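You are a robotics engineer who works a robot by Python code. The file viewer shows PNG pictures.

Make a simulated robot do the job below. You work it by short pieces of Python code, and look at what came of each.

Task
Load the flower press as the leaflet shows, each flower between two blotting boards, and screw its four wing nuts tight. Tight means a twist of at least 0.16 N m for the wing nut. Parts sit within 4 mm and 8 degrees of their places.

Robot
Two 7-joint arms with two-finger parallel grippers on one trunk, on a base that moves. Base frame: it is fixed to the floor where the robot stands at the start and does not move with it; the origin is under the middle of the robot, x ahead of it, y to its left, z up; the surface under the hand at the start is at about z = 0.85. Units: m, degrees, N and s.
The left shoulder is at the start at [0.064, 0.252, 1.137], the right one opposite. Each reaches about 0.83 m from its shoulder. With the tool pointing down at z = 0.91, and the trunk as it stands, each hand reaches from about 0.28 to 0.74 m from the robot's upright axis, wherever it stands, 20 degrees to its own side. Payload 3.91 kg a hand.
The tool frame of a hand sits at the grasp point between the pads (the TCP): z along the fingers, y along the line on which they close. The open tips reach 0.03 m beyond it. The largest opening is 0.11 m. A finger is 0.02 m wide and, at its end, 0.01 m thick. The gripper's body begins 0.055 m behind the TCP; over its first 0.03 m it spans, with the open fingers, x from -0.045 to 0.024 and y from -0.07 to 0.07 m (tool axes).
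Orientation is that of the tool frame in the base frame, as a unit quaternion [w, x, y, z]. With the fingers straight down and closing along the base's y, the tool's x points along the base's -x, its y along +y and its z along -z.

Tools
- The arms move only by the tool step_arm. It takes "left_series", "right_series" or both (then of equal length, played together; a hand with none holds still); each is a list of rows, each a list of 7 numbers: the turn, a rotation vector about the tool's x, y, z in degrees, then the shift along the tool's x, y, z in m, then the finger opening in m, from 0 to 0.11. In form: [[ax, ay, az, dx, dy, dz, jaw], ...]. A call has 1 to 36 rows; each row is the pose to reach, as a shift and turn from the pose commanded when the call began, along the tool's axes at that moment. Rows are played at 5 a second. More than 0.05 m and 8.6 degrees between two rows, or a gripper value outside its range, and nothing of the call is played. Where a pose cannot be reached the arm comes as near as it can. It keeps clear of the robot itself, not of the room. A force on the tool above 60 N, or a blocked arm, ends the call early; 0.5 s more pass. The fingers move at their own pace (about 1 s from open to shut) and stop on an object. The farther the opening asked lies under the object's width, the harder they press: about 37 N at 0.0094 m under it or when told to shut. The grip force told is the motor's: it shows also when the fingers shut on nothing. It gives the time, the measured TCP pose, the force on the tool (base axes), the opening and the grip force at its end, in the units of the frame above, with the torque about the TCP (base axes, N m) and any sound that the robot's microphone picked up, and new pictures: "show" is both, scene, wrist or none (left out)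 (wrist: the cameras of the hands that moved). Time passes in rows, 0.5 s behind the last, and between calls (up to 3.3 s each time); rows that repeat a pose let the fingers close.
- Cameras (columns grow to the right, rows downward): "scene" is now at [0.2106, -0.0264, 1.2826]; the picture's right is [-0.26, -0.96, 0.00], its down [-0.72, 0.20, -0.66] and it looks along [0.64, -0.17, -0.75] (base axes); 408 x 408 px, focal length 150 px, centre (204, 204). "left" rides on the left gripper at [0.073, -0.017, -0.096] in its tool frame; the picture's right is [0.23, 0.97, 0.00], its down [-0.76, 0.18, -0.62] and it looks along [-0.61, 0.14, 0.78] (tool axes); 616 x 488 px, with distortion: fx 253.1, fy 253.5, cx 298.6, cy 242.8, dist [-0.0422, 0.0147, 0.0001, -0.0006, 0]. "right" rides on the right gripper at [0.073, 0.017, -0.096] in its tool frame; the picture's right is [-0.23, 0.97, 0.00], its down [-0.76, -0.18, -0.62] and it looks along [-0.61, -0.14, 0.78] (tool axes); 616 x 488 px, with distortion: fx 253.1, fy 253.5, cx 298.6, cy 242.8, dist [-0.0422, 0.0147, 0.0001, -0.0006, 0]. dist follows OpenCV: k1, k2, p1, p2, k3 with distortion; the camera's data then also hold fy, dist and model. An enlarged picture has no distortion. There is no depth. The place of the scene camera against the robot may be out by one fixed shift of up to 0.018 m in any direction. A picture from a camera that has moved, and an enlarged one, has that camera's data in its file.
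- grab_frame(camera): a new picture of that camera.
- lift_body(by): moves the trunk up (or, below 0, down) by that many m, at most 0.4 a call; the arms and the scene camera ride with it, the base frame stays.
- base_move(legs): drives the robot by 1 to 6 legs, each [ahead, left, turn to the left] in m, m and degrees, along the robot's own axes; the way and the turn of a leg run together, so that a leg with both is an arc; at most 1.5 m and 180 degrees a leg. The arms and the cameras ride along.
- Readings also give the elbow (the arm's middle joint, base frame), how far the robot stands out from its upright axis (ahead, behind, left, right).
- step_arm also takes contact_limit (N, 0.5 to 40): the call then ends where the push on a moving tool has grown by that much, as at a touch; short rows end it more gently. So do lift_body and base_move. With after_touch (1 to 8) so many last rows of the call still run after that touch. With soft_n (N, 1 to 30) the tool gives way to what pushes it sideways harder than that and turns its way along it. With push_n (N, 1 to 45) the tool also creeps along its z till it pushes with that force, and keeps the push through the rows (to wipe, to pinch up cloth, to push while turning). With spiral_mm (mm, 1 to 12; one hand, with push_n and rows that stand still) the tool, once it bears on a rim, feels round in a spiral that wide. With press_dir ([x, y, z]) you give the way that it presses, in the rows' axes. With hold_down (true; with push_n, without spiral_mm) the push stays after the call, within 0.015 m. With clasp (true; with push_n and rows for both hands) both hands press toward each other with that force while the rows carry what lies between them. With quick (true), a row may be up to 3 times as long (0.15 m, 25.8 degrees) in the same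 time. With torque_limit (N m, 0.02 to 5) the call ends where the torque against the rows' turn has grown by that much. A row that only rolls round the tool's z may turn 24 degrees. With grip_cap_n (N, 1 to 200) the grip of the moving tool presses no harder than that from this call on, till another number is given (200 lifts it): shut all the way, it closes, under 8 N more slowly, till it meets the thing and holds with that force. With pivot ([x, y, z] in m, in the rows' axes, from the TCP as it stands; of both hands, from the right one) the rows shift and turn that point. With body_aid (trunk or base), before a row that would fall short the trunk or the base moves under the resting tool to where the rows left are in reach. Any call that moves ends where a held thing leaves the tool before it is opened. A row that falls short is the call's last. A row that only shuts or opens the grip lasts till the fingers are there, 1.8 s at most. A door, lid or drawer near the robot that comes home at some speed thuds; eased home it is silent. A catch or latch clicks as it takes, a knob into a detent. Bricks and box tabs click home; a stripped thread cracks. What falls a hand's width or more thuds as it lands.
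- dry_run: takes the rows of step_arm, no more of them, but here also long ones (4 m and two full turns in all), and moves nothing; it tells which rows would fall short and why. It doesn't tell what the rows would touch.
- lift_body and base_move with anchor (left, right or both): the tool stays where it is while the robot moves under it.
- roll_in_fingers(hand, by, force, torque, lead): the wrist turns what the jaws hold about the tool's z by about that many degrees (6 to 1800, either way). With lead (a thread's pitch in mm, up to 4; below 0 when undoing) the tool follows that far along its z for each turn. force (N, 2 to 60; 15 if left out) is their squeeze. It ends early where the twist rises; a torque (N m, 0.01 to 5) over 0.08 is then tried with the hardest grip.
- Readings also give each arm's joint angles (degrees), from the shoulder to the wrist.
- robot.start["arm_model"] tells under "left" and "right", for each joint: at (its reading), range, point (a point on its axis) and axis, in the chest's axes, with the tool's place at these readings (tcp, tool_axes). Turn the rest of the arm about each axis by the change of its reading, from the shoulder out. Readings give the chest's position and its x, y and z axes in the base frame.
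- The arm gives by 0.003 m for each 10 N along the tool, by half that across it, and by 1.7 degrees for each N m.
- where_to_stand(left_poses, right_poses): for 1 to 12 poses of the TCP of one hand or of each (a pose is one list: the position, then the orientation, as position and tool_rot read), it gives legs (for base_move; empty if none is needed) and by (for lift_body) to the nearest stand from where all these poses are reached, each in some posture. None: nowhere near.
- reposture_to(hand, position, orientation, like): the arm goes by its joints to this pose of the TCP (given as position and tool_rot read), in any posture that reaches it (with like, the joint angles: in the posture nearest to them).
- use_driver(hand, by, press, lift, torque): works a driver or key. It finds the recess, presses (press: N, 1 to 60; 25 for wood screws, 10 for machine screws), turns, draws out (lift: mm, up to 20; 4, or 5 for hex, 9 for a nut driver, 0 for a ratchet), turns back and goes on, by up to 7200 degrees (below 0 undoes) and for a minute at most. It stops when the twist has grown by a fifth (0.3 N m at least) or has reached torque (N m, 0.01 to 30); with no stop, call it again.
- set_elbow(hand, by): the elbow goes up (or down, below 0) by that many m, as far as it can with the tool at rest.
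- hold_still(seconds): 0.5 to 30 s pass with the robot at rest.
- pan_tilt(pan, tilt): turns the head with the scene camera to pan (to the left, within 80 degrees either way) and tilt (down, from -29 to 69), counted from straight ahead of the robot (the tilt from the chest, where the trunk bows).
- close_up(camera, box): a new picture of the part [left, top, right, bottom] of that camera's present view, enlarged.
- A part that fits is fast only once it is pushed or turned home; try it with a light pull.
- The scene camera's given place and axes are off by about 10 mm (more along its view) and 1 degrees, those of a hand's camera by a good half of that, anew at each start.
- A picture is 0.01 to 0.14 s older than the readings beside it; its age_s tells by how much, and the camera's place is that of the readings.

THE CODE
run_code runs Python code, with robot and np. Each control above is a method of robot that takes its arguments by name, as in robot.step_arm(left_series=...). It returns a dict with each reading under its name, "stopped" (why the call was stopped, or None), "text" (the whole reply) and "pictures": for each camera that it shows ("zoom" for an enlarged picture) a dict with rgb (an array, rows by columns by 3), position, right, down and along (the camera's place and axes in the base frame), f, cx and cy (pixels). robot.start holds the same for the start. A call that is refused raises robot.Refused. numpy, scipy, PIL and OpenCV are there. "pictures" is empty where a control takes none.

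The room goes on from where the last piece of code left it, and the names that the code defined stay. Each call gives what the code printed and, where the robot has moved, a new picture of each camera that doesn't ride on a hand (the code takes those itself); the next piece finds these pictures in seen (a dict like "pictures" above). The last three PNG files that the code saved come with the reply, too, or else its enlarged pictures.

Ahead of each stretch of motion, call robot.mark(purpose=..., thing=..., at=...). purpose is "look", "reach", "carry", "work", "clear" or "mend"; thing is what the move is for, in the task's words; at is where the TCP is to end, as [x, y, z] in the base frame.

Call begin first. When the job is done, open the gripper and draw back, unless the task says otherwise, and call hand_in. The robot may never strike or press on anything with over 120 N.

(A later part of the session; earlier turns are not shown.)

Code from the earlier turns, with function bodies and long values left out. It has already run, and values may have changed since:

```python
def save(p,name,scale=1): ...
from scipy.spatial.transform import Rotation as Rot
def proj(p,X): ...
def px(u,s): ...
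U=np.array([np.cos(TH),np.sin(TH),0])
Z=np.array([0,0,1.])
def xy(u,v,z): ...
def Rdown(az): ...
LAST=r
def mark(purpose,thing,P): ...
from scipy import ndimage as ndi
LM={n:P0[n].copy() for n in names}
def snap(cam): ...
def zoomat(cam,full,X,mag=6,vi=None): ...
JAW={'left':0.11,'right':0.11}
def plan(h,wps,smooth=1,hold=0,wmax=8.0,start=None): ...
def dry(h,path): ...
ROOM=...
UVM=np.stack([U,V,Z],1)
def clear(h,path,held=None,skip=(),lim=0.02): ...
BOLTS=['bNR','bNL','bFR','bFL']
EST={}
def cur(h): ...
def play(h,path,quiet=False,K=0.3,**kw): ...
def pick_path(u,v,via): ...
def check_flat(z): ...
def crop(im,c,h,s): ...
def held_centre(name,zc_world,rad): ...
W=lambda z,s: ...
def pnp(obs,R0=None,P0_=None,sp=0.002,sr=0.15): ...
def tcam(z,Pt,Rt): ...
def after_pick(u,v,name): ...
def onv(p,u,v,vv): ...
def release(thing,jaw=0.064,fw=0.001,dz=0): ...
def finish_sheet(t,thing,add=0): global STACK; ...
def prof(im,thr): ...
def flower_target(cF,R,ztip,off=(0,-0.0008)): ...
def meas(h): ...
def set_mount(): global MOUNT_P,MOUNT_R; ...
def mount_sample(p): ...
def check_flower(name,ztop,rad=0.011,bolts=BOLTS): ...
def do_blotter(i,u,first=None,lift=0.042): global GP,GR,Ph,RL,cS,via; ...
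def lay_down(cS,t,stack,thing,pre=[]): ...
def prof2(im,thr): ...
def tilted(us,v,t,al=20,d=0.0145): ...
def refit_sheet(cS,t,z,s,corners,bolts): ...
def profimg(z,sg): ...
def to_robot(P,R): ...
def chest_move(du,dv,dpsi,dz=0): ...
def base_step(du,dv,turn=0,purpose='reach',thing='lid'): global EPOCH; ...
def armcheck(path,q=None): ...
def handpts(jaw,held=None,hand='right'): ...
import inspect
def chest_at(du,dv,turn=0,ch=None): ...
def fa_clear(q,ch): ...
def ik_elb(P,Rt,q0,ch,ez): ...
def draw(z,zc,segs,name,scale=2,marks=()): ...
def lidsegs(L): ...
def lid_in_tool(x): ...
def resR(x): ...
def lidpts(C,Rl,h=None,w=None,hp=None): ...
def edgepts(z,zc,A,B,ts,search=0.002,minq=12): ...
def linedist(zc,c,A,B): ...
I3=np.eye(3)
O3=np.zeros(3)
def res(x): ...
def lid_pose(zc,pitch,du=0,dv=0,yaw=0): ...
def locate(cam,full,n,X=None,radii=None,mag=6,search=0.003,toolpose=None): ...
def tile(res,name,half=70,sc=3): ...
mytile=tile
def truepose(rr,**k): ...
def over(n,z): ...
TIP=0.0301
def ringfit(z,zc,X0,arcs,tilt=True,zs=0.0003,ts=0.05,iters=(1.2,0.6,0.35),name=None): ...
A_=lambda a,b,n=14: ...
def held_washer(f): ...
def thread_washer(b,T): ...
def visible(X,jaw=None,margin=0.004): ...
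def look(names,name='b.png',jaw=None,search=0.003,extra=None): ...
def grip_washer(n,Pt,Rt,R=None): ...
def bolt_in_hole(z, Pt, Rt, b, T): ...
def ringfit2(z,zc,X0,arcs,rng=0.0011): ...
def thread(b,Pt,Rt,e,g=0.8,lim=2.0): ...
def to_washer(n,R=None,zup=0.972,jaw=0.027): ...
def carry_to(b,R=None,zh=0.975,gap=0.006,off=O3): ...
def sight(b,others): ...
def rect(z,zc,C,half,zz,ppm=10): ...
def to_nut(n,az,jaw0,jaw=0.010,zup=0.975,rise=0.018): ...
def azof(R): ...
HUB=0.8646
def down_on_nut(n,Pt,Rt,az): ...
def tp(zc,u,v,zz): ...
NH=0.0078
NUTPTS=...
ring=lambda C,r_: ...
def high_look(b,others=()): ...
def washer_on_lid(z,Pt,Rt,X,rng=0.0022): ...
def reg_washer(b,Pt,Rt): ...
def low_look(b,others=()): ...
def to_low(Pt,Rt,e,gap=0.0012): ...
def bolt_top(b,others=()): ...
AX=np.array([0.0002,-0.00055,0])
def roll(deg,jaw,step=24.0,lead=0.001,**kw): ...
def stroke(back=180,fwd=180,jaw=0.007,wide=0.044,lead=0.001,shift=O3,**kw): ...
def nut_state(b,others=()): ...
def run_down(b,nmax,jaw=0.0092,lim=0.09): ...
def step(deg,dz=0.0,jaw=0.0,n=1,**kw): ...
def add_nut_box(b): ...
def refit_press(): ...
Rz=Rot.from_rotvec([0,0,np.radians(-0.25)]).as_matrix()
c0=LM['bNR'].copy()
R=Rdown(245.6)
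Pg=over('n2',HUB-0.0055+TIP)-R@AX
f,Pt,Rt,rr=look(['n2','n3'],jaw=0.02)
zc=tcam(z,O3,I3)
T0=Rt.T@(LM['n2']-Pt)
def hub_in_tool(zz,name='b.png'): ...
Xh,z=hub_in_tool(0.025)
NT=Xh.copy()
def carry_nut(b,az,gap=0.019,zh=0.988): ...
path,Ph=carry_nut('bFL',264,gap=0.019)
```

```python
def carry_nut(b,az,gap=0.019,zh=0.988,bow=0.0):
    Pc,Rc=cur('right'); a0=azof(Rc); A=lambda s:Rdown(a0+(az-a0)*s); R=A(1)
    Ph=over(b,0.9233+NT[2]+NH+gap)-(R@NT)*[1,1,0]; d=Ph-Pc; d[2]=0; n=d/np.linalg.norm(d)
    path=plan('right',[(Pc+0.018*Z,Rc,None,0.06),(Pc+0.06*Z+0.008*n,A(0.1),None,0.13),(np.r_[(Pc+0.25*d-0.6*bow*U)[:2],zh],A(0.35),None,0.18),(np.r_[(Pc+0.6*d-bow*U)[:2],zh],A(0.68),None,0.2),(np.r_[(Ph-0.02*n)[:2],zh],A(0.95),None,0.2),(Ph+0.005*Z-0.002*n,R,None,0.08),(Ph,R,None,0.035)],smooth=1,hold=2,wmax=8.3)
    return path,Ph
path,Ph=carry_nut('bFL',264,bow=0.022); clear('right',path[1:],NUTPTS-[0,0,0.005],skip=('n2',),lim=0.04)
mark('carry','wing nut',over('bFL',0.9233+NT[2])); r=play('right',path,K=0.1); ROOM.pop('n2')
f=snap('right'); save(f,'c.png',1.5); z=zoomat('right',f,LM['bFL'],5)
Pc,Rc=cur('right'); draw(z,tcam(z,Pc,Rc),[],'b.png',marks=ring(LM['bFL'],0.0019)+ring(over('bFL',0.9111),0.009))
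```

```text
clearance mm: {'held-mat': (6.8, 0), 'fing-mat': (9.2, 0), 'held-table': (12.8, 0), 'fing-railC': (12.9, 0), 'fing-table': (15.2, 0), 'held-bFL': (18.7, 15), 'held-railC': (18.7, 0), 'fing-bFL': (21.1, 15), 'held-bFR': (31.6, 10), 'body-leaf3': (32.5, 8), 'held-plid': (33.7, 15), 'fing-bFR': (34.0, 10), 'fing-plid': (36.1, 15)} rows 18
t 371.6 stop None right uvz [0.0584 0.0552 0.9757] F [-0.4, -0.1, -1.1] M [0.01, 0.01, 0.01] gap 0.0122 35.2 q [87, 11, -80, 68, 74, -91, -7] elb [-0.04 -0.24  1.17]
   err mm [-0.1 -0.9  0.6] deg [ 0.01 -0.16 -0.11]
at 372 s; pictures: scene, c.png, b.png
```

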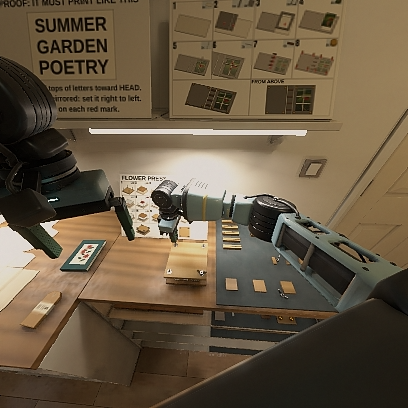

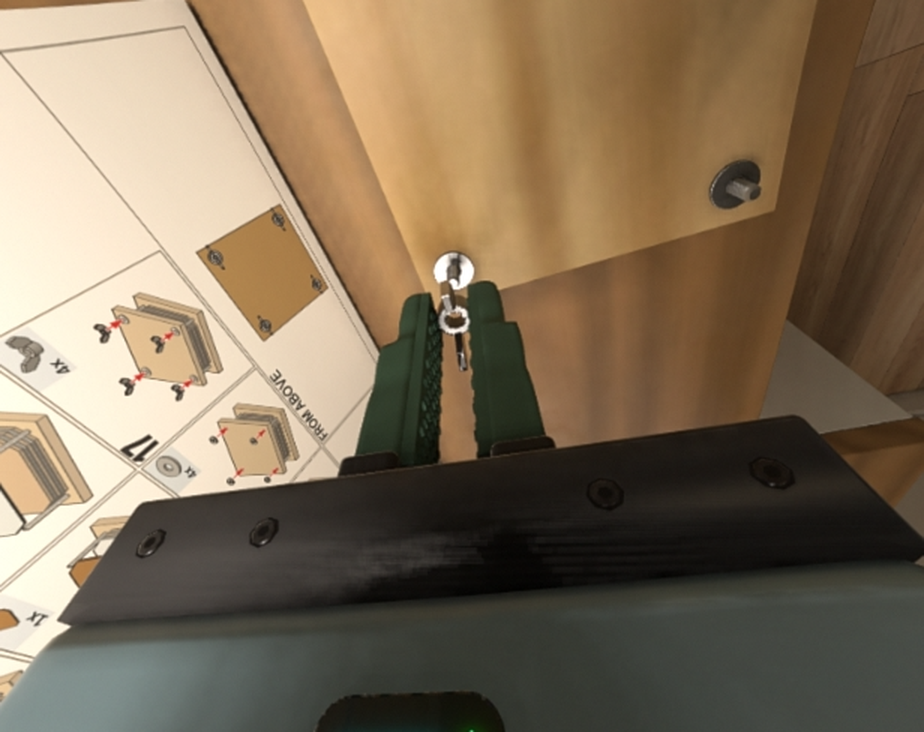

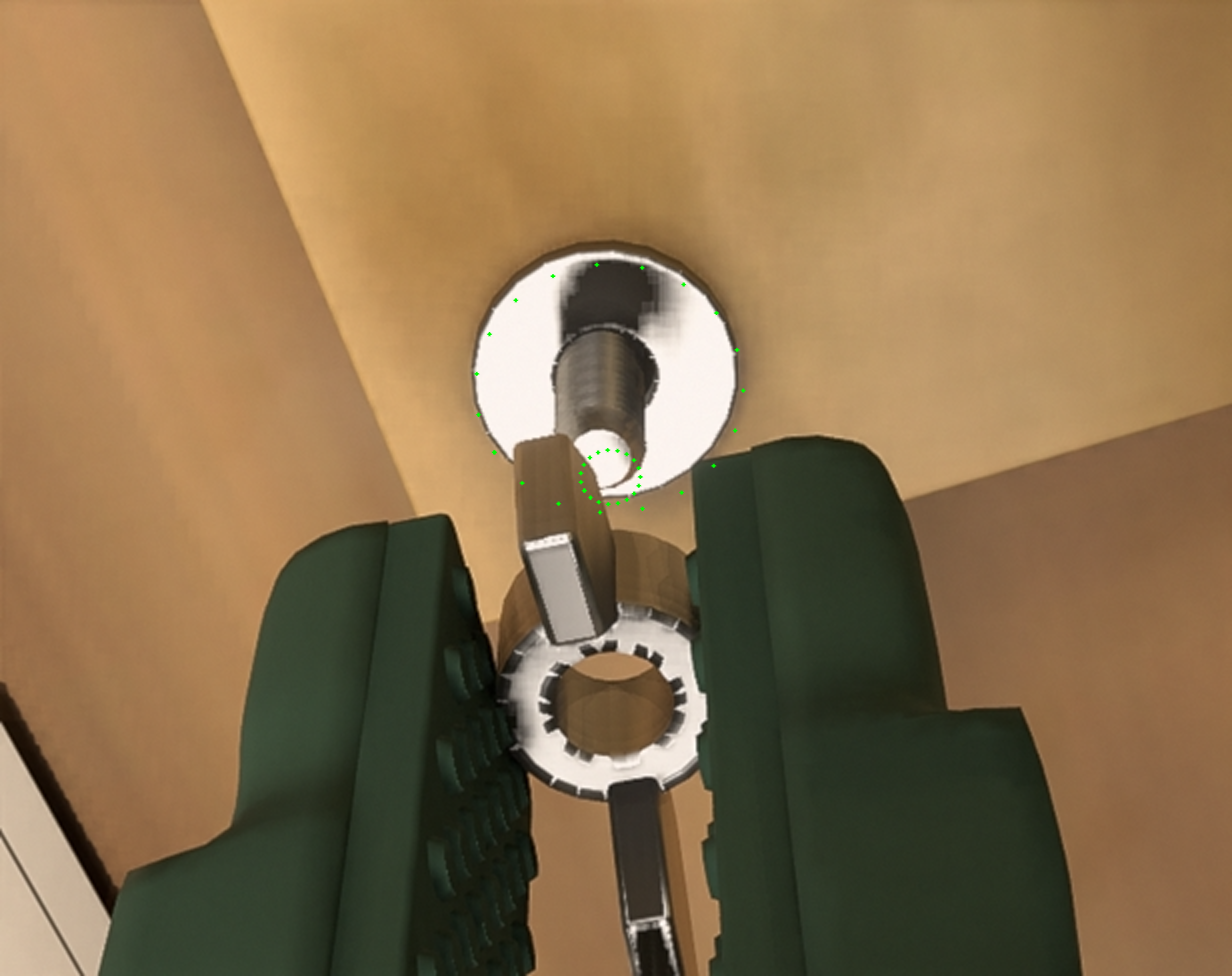

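```python
src=inspect.getsource(high_look).replace("A_(-60,100,30))],rng=0.003","A_(-100,100,40))],rng=0.003").replace("A_(-60,200,30)","A_(-170,50,30)"); exec(src)
Xh,z=hub_in_tool(0.025,'c.png'); NT=Xh.copy()
Pt,Rt,e=high_look('bFL'); reg_washer('bFL',Pt,Rt)
import shutil; shutil.copy('a.png','b.png')
r=to_low(Pt,Rt,e)
Pt,Rt,e=low_look('bFL')
```

```text
hub in tool [ 0.05  0.3  25.  ]
pnp shift mm [-0.3   0.81  1.16] deg [ 0.   -0.01  0.04] res mm 0.08
true [0.0582 0.0568 0.9763] meas [0.0584 0.0552 0.9757] washer-bolt [  0.04   0.34 -12.2 ] nut-bolt [-1.11  0.6  20.22] ['bNL', 'bFL']
washer-bolt [  0.04   0.35 -12.2 ]
t 372.7 stop None right uvz [0.0578 0.0543 0.9568] F [0.0, 0.1, -0.3] M [0.0, -0.01, 0.01] gap 0.0122 35.3 q [85, 10, -80, 67, 73, -90, -8] elb [-0.04 -0.24  1.16]
   err mm [-1.5 -1.9 -0.5] deg [ 0.   -0.13 -0.15]
pnp shift mm [-0.45  0.17  1.1 ] deg [ 0.    0.01 -0.  ] res mm 0.02
true [0.0588 0.0564 0.9584] meas [0.0578 0.0543 0.9568] nut-bolt [-0.46  0.09  2.3 ] ['bNL', 'WbFL']
at 373 s; pictures: scene, c.png, b.png, a.png
```

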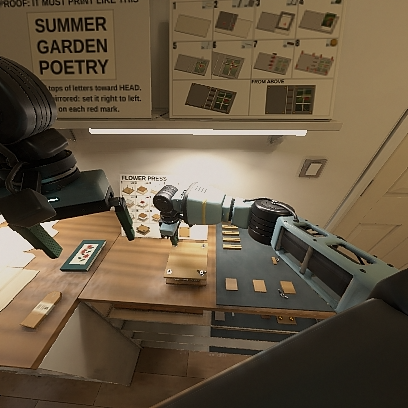

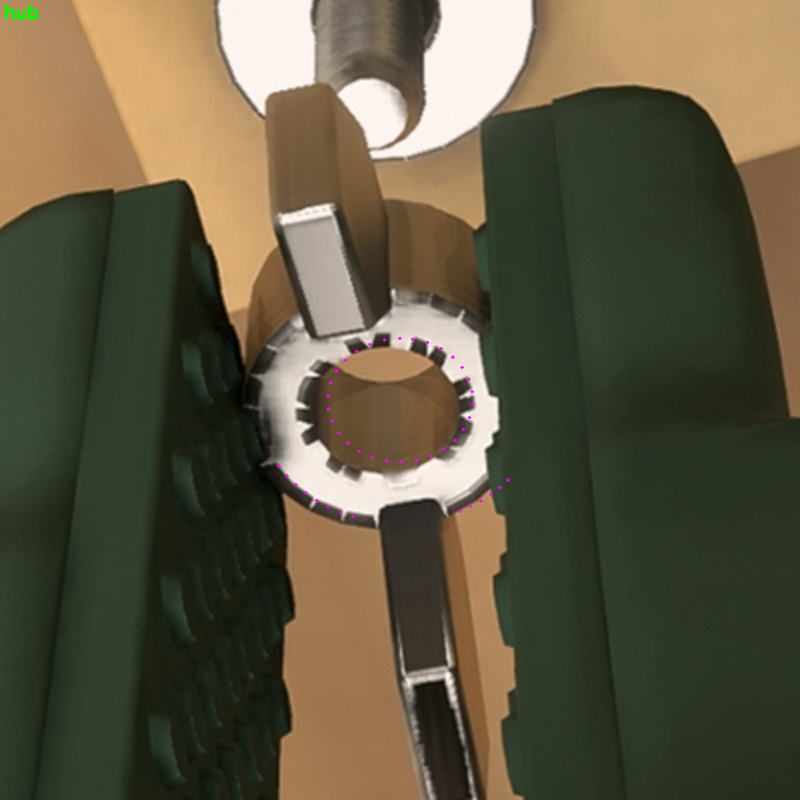

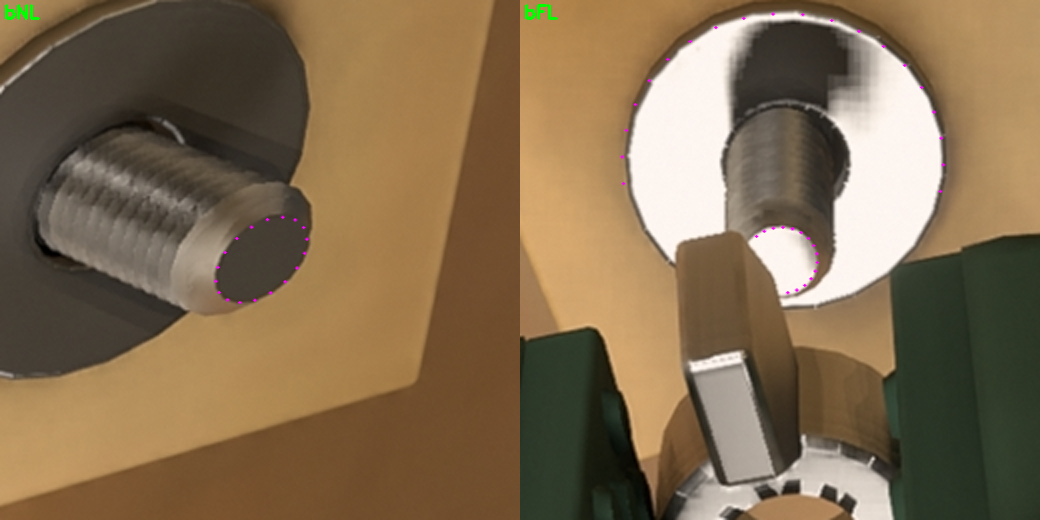

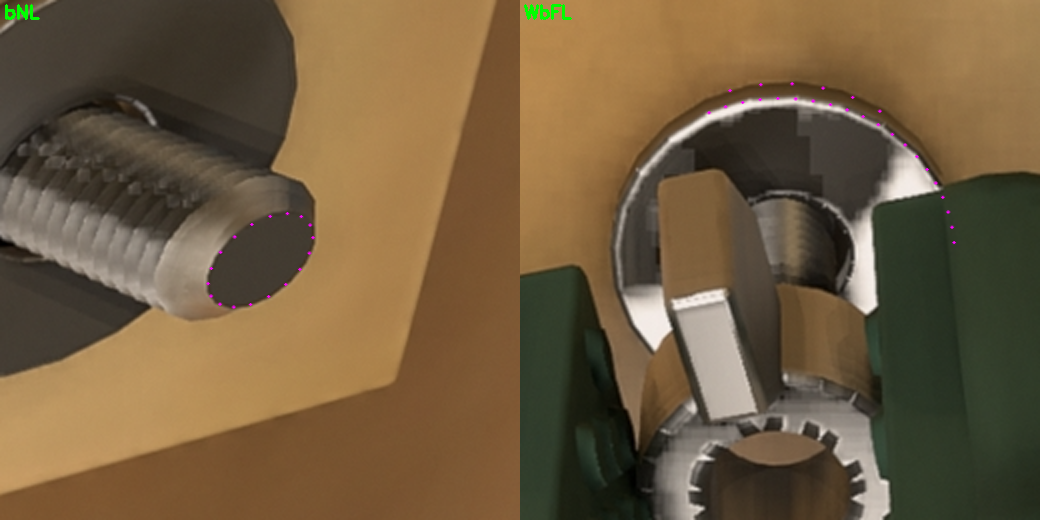

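```python
NT2=np.array([-0.00035,-0.00047,0.025]); e=e+Rt@(NT2-NT); NT=NT2; print(np.round(e@UVM*1000,2))
def onto_thread(Pt,Rt,e,depth=0.0085,lim=4):
    EST['right']=(Pt,Rt); P1=Pt-e*[1,1,0]-max(e[2]-0.0012,0)*Z; P2=Pt-e-depth*Z; j=JAW['right']
    mark('carry','wing nut',P2)
    return play('right',[(P1,Rt,j)]+plan('right',[(P2,Rt,j,0.007)],smooth=0,start=(P1,Rt)),contact_limit=lim,K=0)
r=onto_thread(Pt,Rt,e)
f=snap('right'); z=zoomat('right',f,LM['bFL'],6); save(z,'b.png',2)
```

```text
[0.35 0.4  2.3 ]
t 375.1 stop stopped in row 8 (right hand): the force on the tool changed by as much as was asked; the commanded pose now lies on the row's line, as far along as the tool got right uvz [0.0589 0.0535 0.9475] F [0.6, 0.0, -0.3] M [0.04, 0.0, 0.03] gap 0.0122 35.6 q [84, 10, -81, 66, 72, -89, -8] elb [-0.04 -0.24  1.15]
    ["stopped in row 8 (right hand): the force on the tool changed by as much as was asked; the commanded pose now lies on the row's line, as far along as the tool got"]
   err mm [ 0.4 -2.5 -0.1] deg [ 0.   -0.14 -0.15]
at 375 s; pictures: scene, b.png
```

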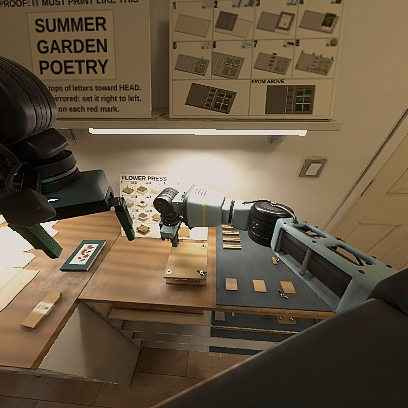

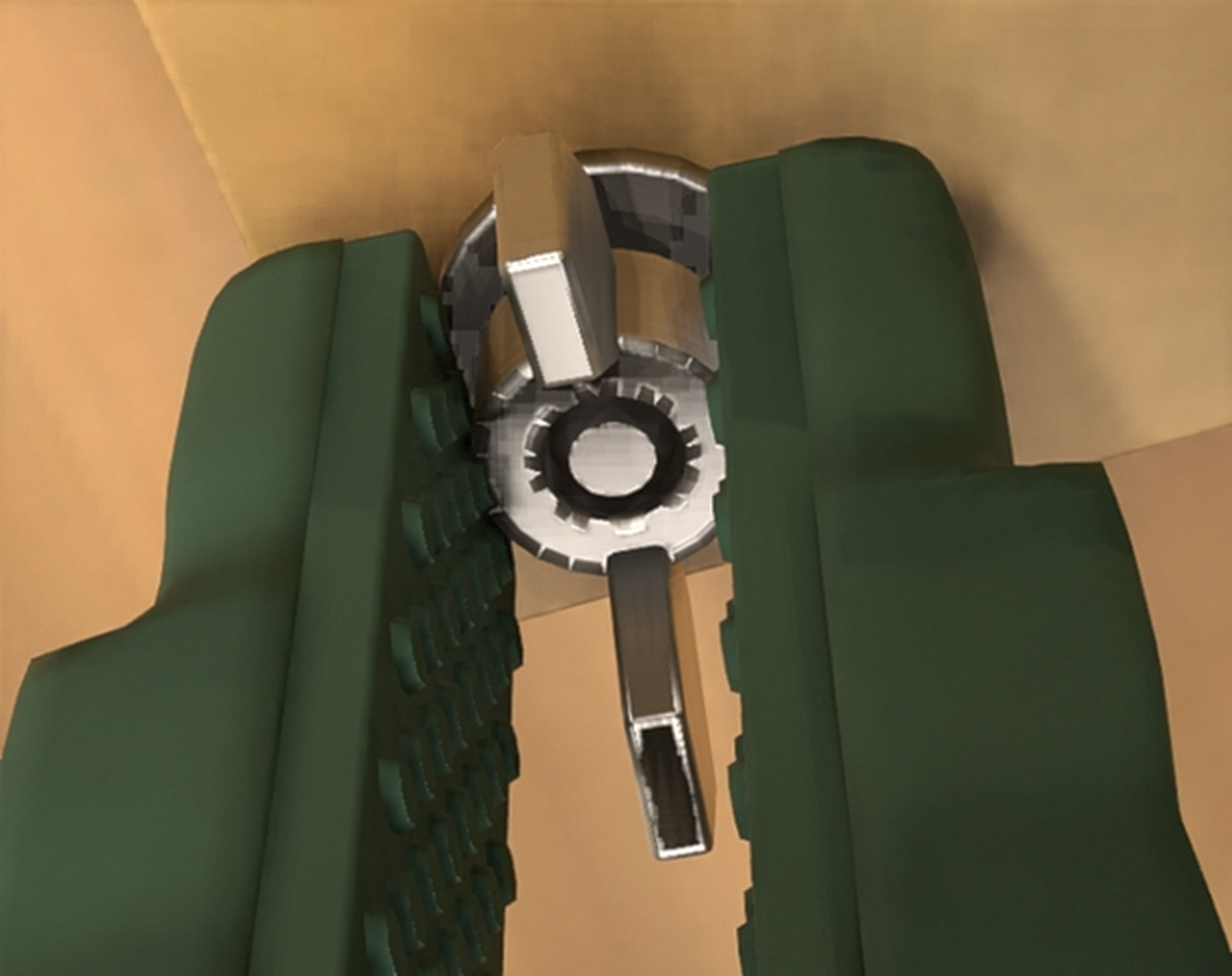

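```python
EST['right']=(over('bFL',0.9233+0.0247)-cur('right')[1]@(NT*[1,1,0]),cur('right')[1])
Pt,Rt,T,dz0=nut_state('bFL'); EST['right']=(Pt,Rt)
mark('work','wing nut',over('bFL',0.944))
r=roll(164,0.004,lead=0.0025,torque_limit=0.12)
Pt,Rt,T,dz=nut_state('bFL')
```

```text
pnp shift mm [-0.18 -0.24  0.78] deg [-0.    0.03 -0.04] res mm 0.06
true [0.0583 0.0558 0.9488] meas [0.0589 0.0535 0.9475] bolt in tool [-0.67 -0.55 25.48] ['bNL', 'bFL']
hub top below bolt top mm 0.5
t 376.9 stop None right uvz [0.0595 0.0545 0.9471] F [2.9, 2.0, 2.4] M [0.02, -0.03, 0.01] gap 0.0122 34.8 q [75, 8, -64, 67, 57, -98, 152] elb [-0.06 -0.23  1.11]
pnp shift mm [ 1.03 -0.71 -1.65] deg [-0.    0.08  0.44] res mm 0.42
true [0.0594 0.055  0.946 ] meas [0.0595 0.0545 0.9471] bolt in tool [ 0.81 -0.23 22.68] ['bNL', 'bFL']
hub top below bolt top mm 1.05
at 377 s; pictures: scene, a.png, b.png
```

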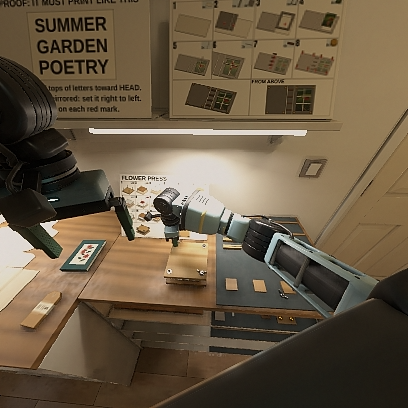

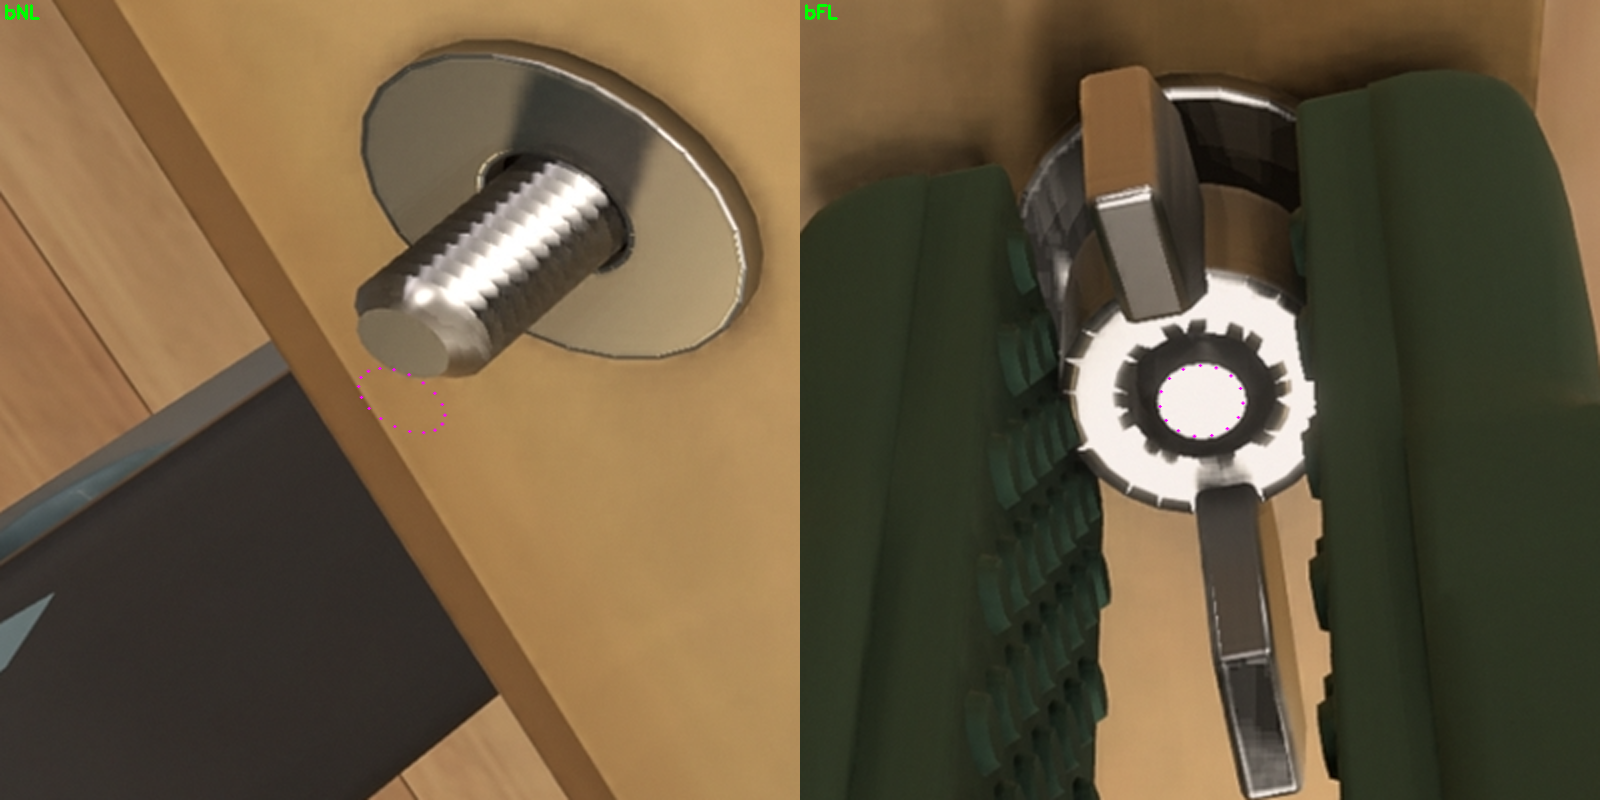

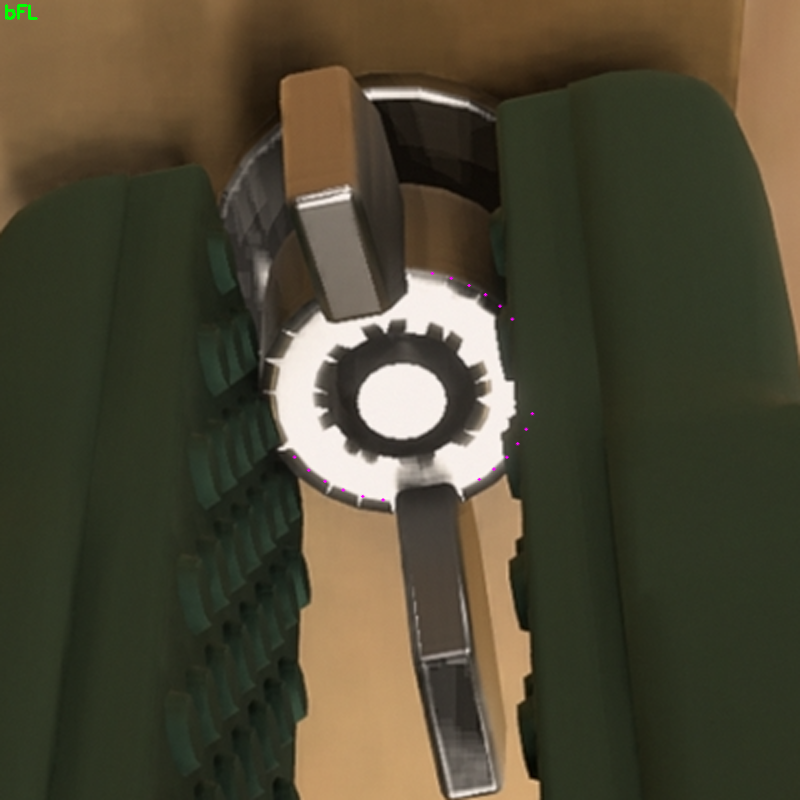

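```python
rs=refit_press()
Pm,Rm=meas('right'); print('az meas',azof(Rm),'az est',azof(cur('right')[1]))
Xh,z=hub_in_tool(0.025,'b.png')
f=snap('right'); d=locate('right',f,'bNL',toolpose=cur('right'),search=0.006); print(np.round((d['X']-LM['bNL'])@UVM*1000,2)); mytile({'bNL':d},'c.png',150,2)
```

```text
bNR [-4.48  3.34] 2.4; bNL [ 1.1  -1.01] 2.0; bFR [-0.35 -2.18] 1.7; bFL [-3.21 -5.18] 1.6; n3 [-0.28  3.31] 1.3; n4 [0.65 0.58] 1.7; 
az meas 100.23207980973294 az est 99.84879331445282
hub in tool [ 0.7  -0.25 25.  ]
[3.07 6.49 0.  ]
at 377 s; pictures: a.png, b.png, c.png
```

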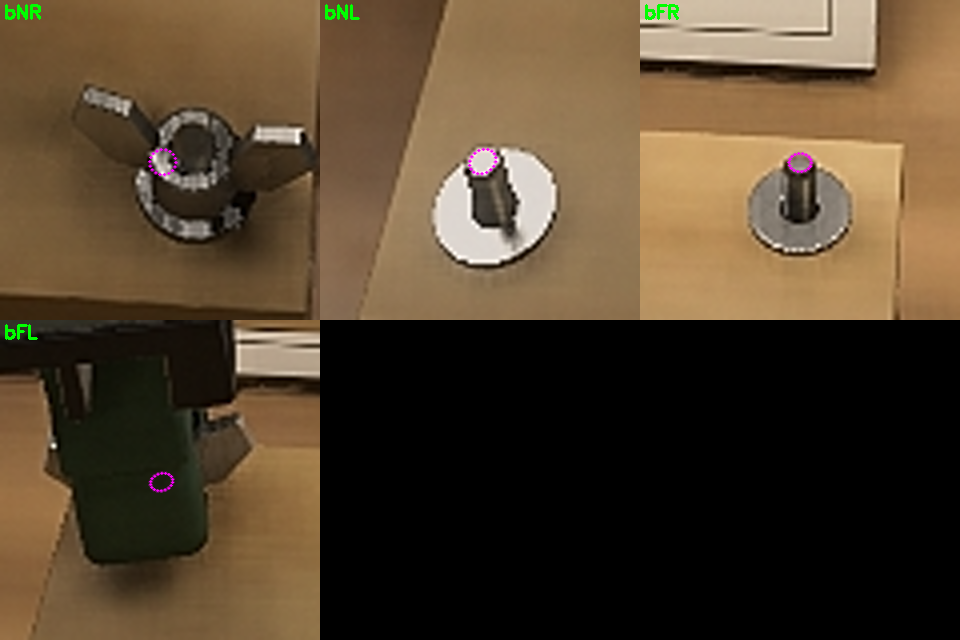

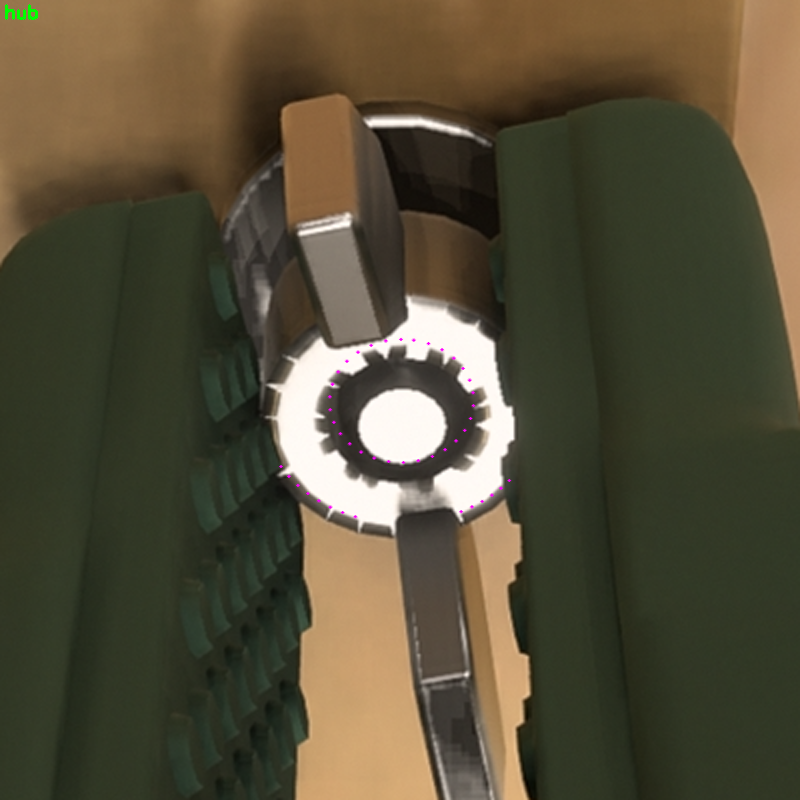

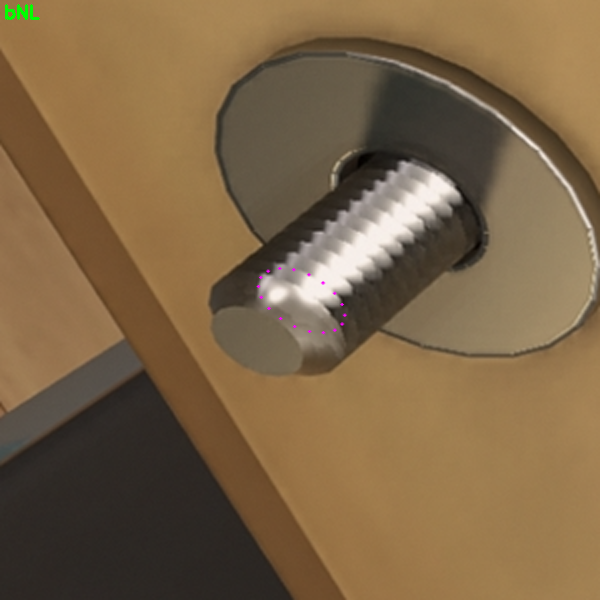

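```python
AX=np.array([0.00025,-0.00055,0])
def bolt_in_tool(b,zz,name='a.png'):
    f=snap('right'); Pc,Rc=cur('right'); X=AX+[0,0,zz]; z=zoomat('right',f,Pc+Rc@X,6); zc=tcam(z,O3,I3)
    T,_,p2=ringfit2(z,zc,X,[(0.00195,0,A_(0,350,30))],rng=0.002)
    im=np.asarray(z['rgb'],float); gm=np.sqrt(sum(ndi.sobel(ndi.gaussian_filter(im[...,k],1),0)**2+ndi.sobel(ndi.gaussian_filter(im[...,k],1),1)**2 for k in range(3)))**0.5
    a=np.radians(np.r_[np.linspace(25,60,12),np.linspace(125,160,12),np.linspace(200,250,12)]); best=(-1,)
    for dz in np.arange(-0.001,0.006,0.00005):
        p=proj(zc,T+np.stack([0.0061*np.cos(a),0.0061*np.sin(a),0*a+dz],1)); sc=ndi.map_coordinates(gm,p[:,::-1].T,order=1).mean()
        if sc>best[0]: best=(sc,dz,p)
    mytile({b:dict(z=z,c=proj(zc,T)[0],pts=np.repeat(np.vstack([p2,best[2]]),2,0))},name,200,2); print('bolt in tool',np.round(T*1000,2),'hub below',round(best[1]*1000,2)); return T,best[1]
def recentre(T):
    Rc=cur('right')[1]; F=np.array(LAST['right_contact_force']); sh=(T-AX)*[1,1,0]+(Rc.T@F)*[0.00015,0.00015,0]*(np.linalg.norm(F[:2])>1.2); print('shift',np.round(sh*1000,2)); return sh
T,dz=bolt_in_tool('bFL',0.0244); sh=recentre(T); sh[2]=-0.0005
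r=stroke(jaw=0.005,shift=sh)
r=stroke(jaw=0.005)
T,dz=bolt_in_tool('bFL',0.0236)
```

```text
bolt in tool [-0.25 -0.45 24.4 ] hub below 0.85
shift [-0.19  0.53  0.  ]
t 382.6 stop None right uvz [0.059  0.0542 0.9482] F [-0.4, -1.5, 0.4] M [-0.09, 0.05, 0.02] gap 0.0118 22.2 q [75, 7, -63, 66, 56, -99, 151] elb [-0.06 -0.23  1.11]
t 388.0 stop None right uvz [0.0594 0.0542 0.9482] F [-0.2, -0.8, 1.6] M [-0.03, 0.04, 0.03] gap 0.0118 23.1 q [75, 7, -64, 66, 57, -98, 152] elb [-0.06 -0.23  1.11]
bolt in tool [ 1.5  -0.45 23.6 ] hub below 1.9
at 388 s; pictures: scene, a.png
```

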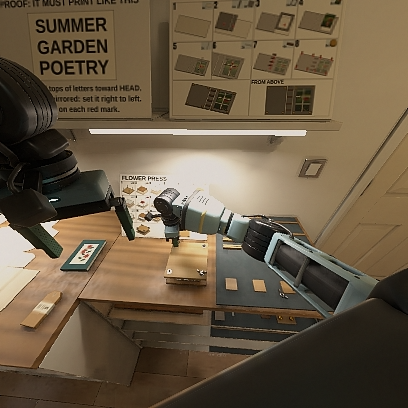

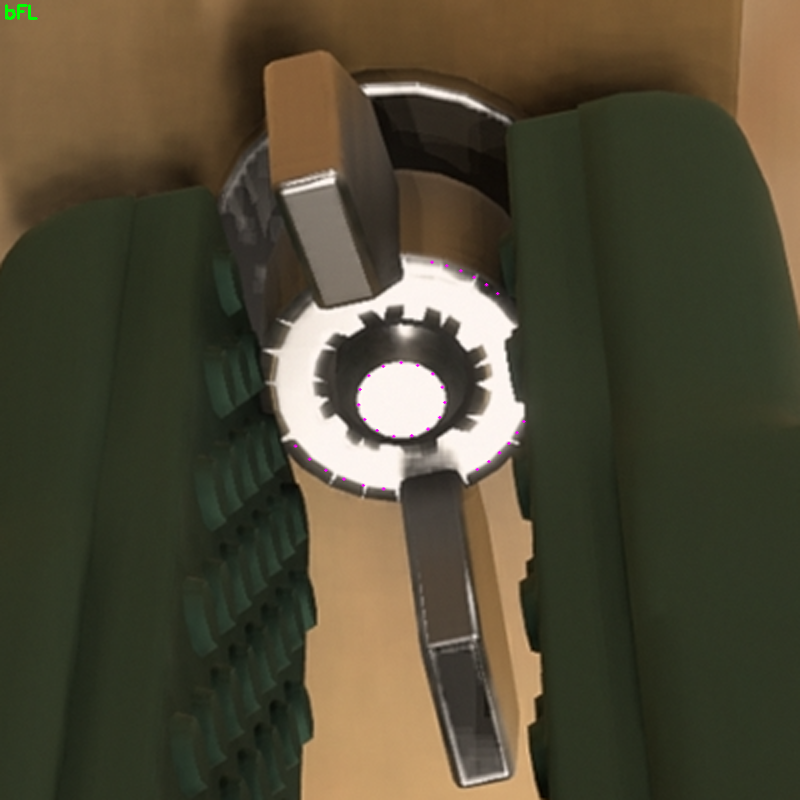

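```python
for i in range(4):
    r=stroke(jaw=0.005)
    if r['stopped'] or abs(r['right_moment'][2])>0.12 or np.linalg.norm(r['right_contact_force'])>6: break
T,dz=bolt_in_tool('bFL',meas('right')[0][2]-0.9233)
```

```text
t 393.3 stop None right uvz [0.058  0.0542 0.9474] F [1.2, -0.4, 3.1] M [0.01, -0.04, 0.02] gap 0.0116 19.4 q [75, 7, -63, 66, 56, -98, 152] elb [-0.06 -0.23  1.11]
t 398.5 stop None right uvz [0.0593 0.0543 0.9438] F [0.7, 0.2, 0.2] M [0.03, 0.06, 0.04] gap 0.0115 24.3 q [75, 7, -64, 66, 57, -98, 151] elb [-0.06 -0.23  1.11]
t 404.0 stop None right uvz [0.0593 0.0549 0.9466] F [1.8, 2.0, 1.9] M [0.01, 0.01, 0.09] gap 0.0115 24.7 q [75, 7, -64, 66, 57, -98, 152] elb [-0.06 -0.23  1.11]
t 409.5 stop None right uvz [0.0605 0.0542 0.9453] F [3.1, 0.5, 0.3] M [0.01, 0.04, 0.05] gap 0.0115 24.8 q [75, 8, -64, 66, 57, -98, 152] elb [-0.06 -0.23  1.11]
bolt in tool [ 1.  -0.5 22. ] hub below 3.8
at 409 s; pictures: scene, a.png
```

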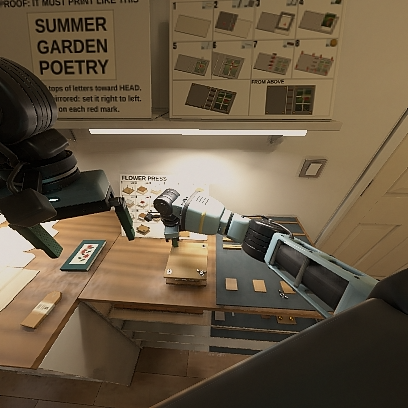

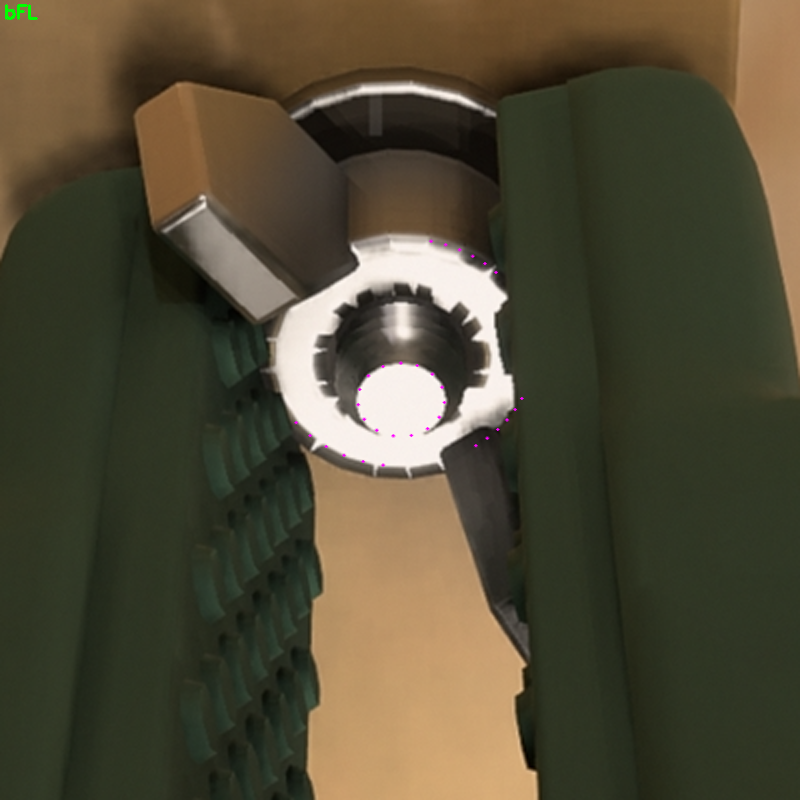

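```python
sh=recentre(T*[0.6,1,1])
r=stroke(fwd=0,jaw=0.005,shift=sh)
r=roll(180,0.005,step=20,torque_limit=0.1)
T,dz=bolt_in_tool('bFL',meas('right')[0][2]-0.9233)
```

```text
shift [0.43 0.51 0.  ]
t 412.7 stop None right uvz [0.0586 0.0545 0.9453] F [-0.3, 0.6, -0.2] M [0.02, 0.06, 0.03] gap 0.0115 25.6 q [85, 10, -81, 66, 73, -88, -24] elb [-0.04 -0.24  1.16]
t 414.9 stop None right uvz [0.06   0.0547 0.946 ] F [-2.3, -1.4, 0.4] M [-0.02, 0.03, 0.04] gap 0.0115 25.0 q [76, 8, -65, 66, 58, -97, 152] elb [-0.06 -0.23  1.11]
bolt in tool [ 0.75 -0.7  22.7 ] hub below 4.25
at 415 s; pictures: scene, a.png
```

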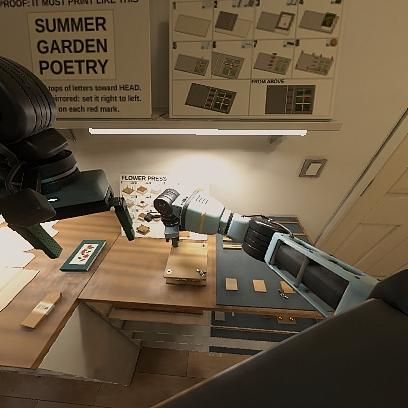

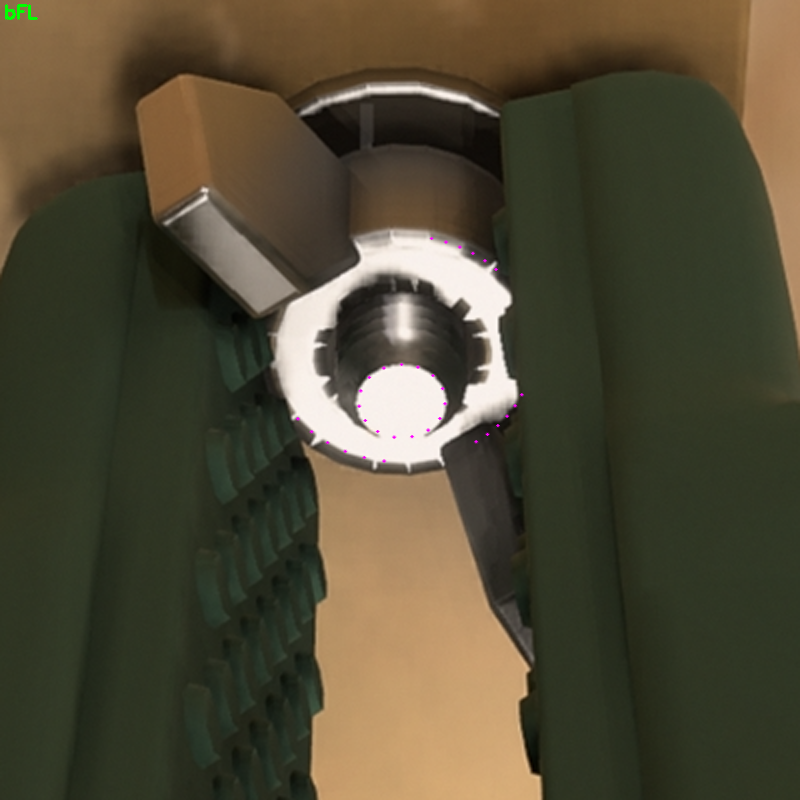

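```python
def tighten(b,shift=O3,maxdeg=105,target=0.235):
    r=stroke(fwd=0,jaw=0.0,shift=shift)
    r=roll(maxdeg,0.0,step=3.0,lead=0.003,torque_limit=0.09); print('az',round(azof(meas('right')[1]),1))
    if not r['stopped']: return r
    r=step(3,0.0012)
    for i in range(7):
        if r['right_moment'][2]>target: break
        r=step(3 if r['right_moment'][2]<0.17 else 2)
    return r
r=tighten('bFL',shift=np.array([0.0001,-0.0003,0]))
T,dz=bolt_in_tool('bFL',meas('right')[0][2]-0.9233)
```

```text
t 418.3 stop None right uvz [0.0598 0.0549 0.9462] F [-0.6, 0.5, -0.4] M [-0.01, 0.06, -0.02] gap 0.0112 37.2 q [85, 10, -82, 66, 73, -88, -24] elb [-0.04 -0.24  1.16]
t 420.1 stop stopped in row 7 (right hand): the torque grew by the amount asked; the commanded pose is now the measured one right uvz [0.0597 0.055  0.9462] F [0.6, 0.6, 0.3] M [0.01, 0.01, -0.1] gap 0.0112 36.8 q [84, 10, -82, 66, 73, -88, -8] elb [-0.05 -0.24  1.16]
    ['stopped in row 7 (right hand): the torque grew by the amount asked; the commanded pose is now the measured one']
az 263.8
t 420.7 az 261.1 F [1.4, -0.8, 2.0] M [-0.02, 0.01, 0.13] gap 0.0112 37.1 None []
t 421.2 az 258.2 F [0.4, 0.5, 2.8] M [0.03, 0.03, 0.15] gap 0.0112 37.0 None []
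t 421.8 az 255.3 F [0.2, 0.9, 3.4] M [0.03, 0.03, 0.23] gap 0.0112 37.2 None []
t 422.3 az 253.4 F [0.5, -0.3, 3.3] M [0.01, -0.01, 0.19] gap 0.0112 36.8 None []
t 422.8 az 251.4 F [-0.4, -1.0, 2.7] M [0.04, 0.01, 0.23] gap 0.0112 37.0 None []
t 423.2 az 249.4 F [-0.1, -0.4, 2.9] M [-0.02, 0.01, 0.28] gap 0.0112 37.4 None []
bolt in tool [-0.7  -0.75 22.8 ] hub below 4.6
at 423 s; pictures: scene, a.png
```

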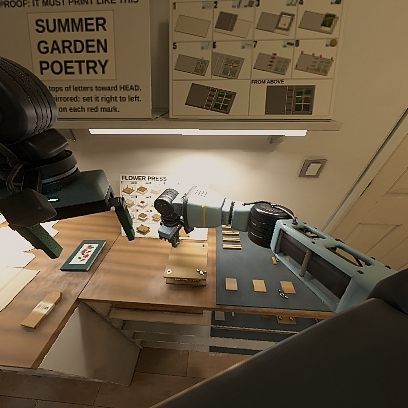

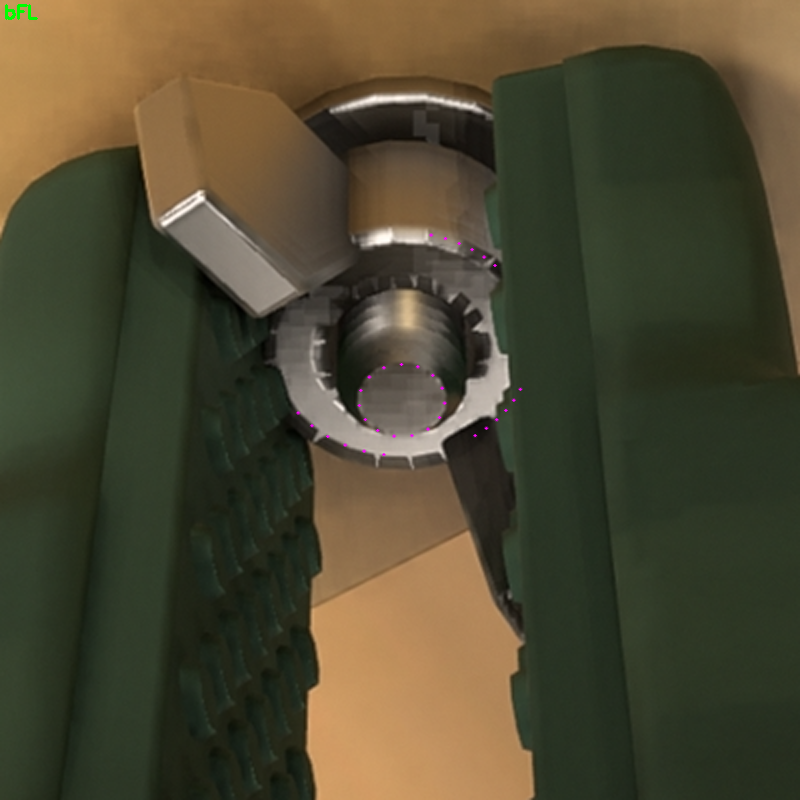

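```python
rs=refit_press()
s=snap('scene'); zs=zoomat('scene',s,xy(0,0,0.91),6); save(zs,'b.png',2)
```

```text
bNR [-4.7   3.84] 2.9; bNL [-0.14 -0.9 ] 2.3; bFR [-0.91 -1.05] 1.7; bFL [ 1.88 -3.52] 2.2; n3 [0.18 1.03] 1.3; n4 [0.66 0.41] 1.7;
at 423 s; pictures: a.png, b.png
```

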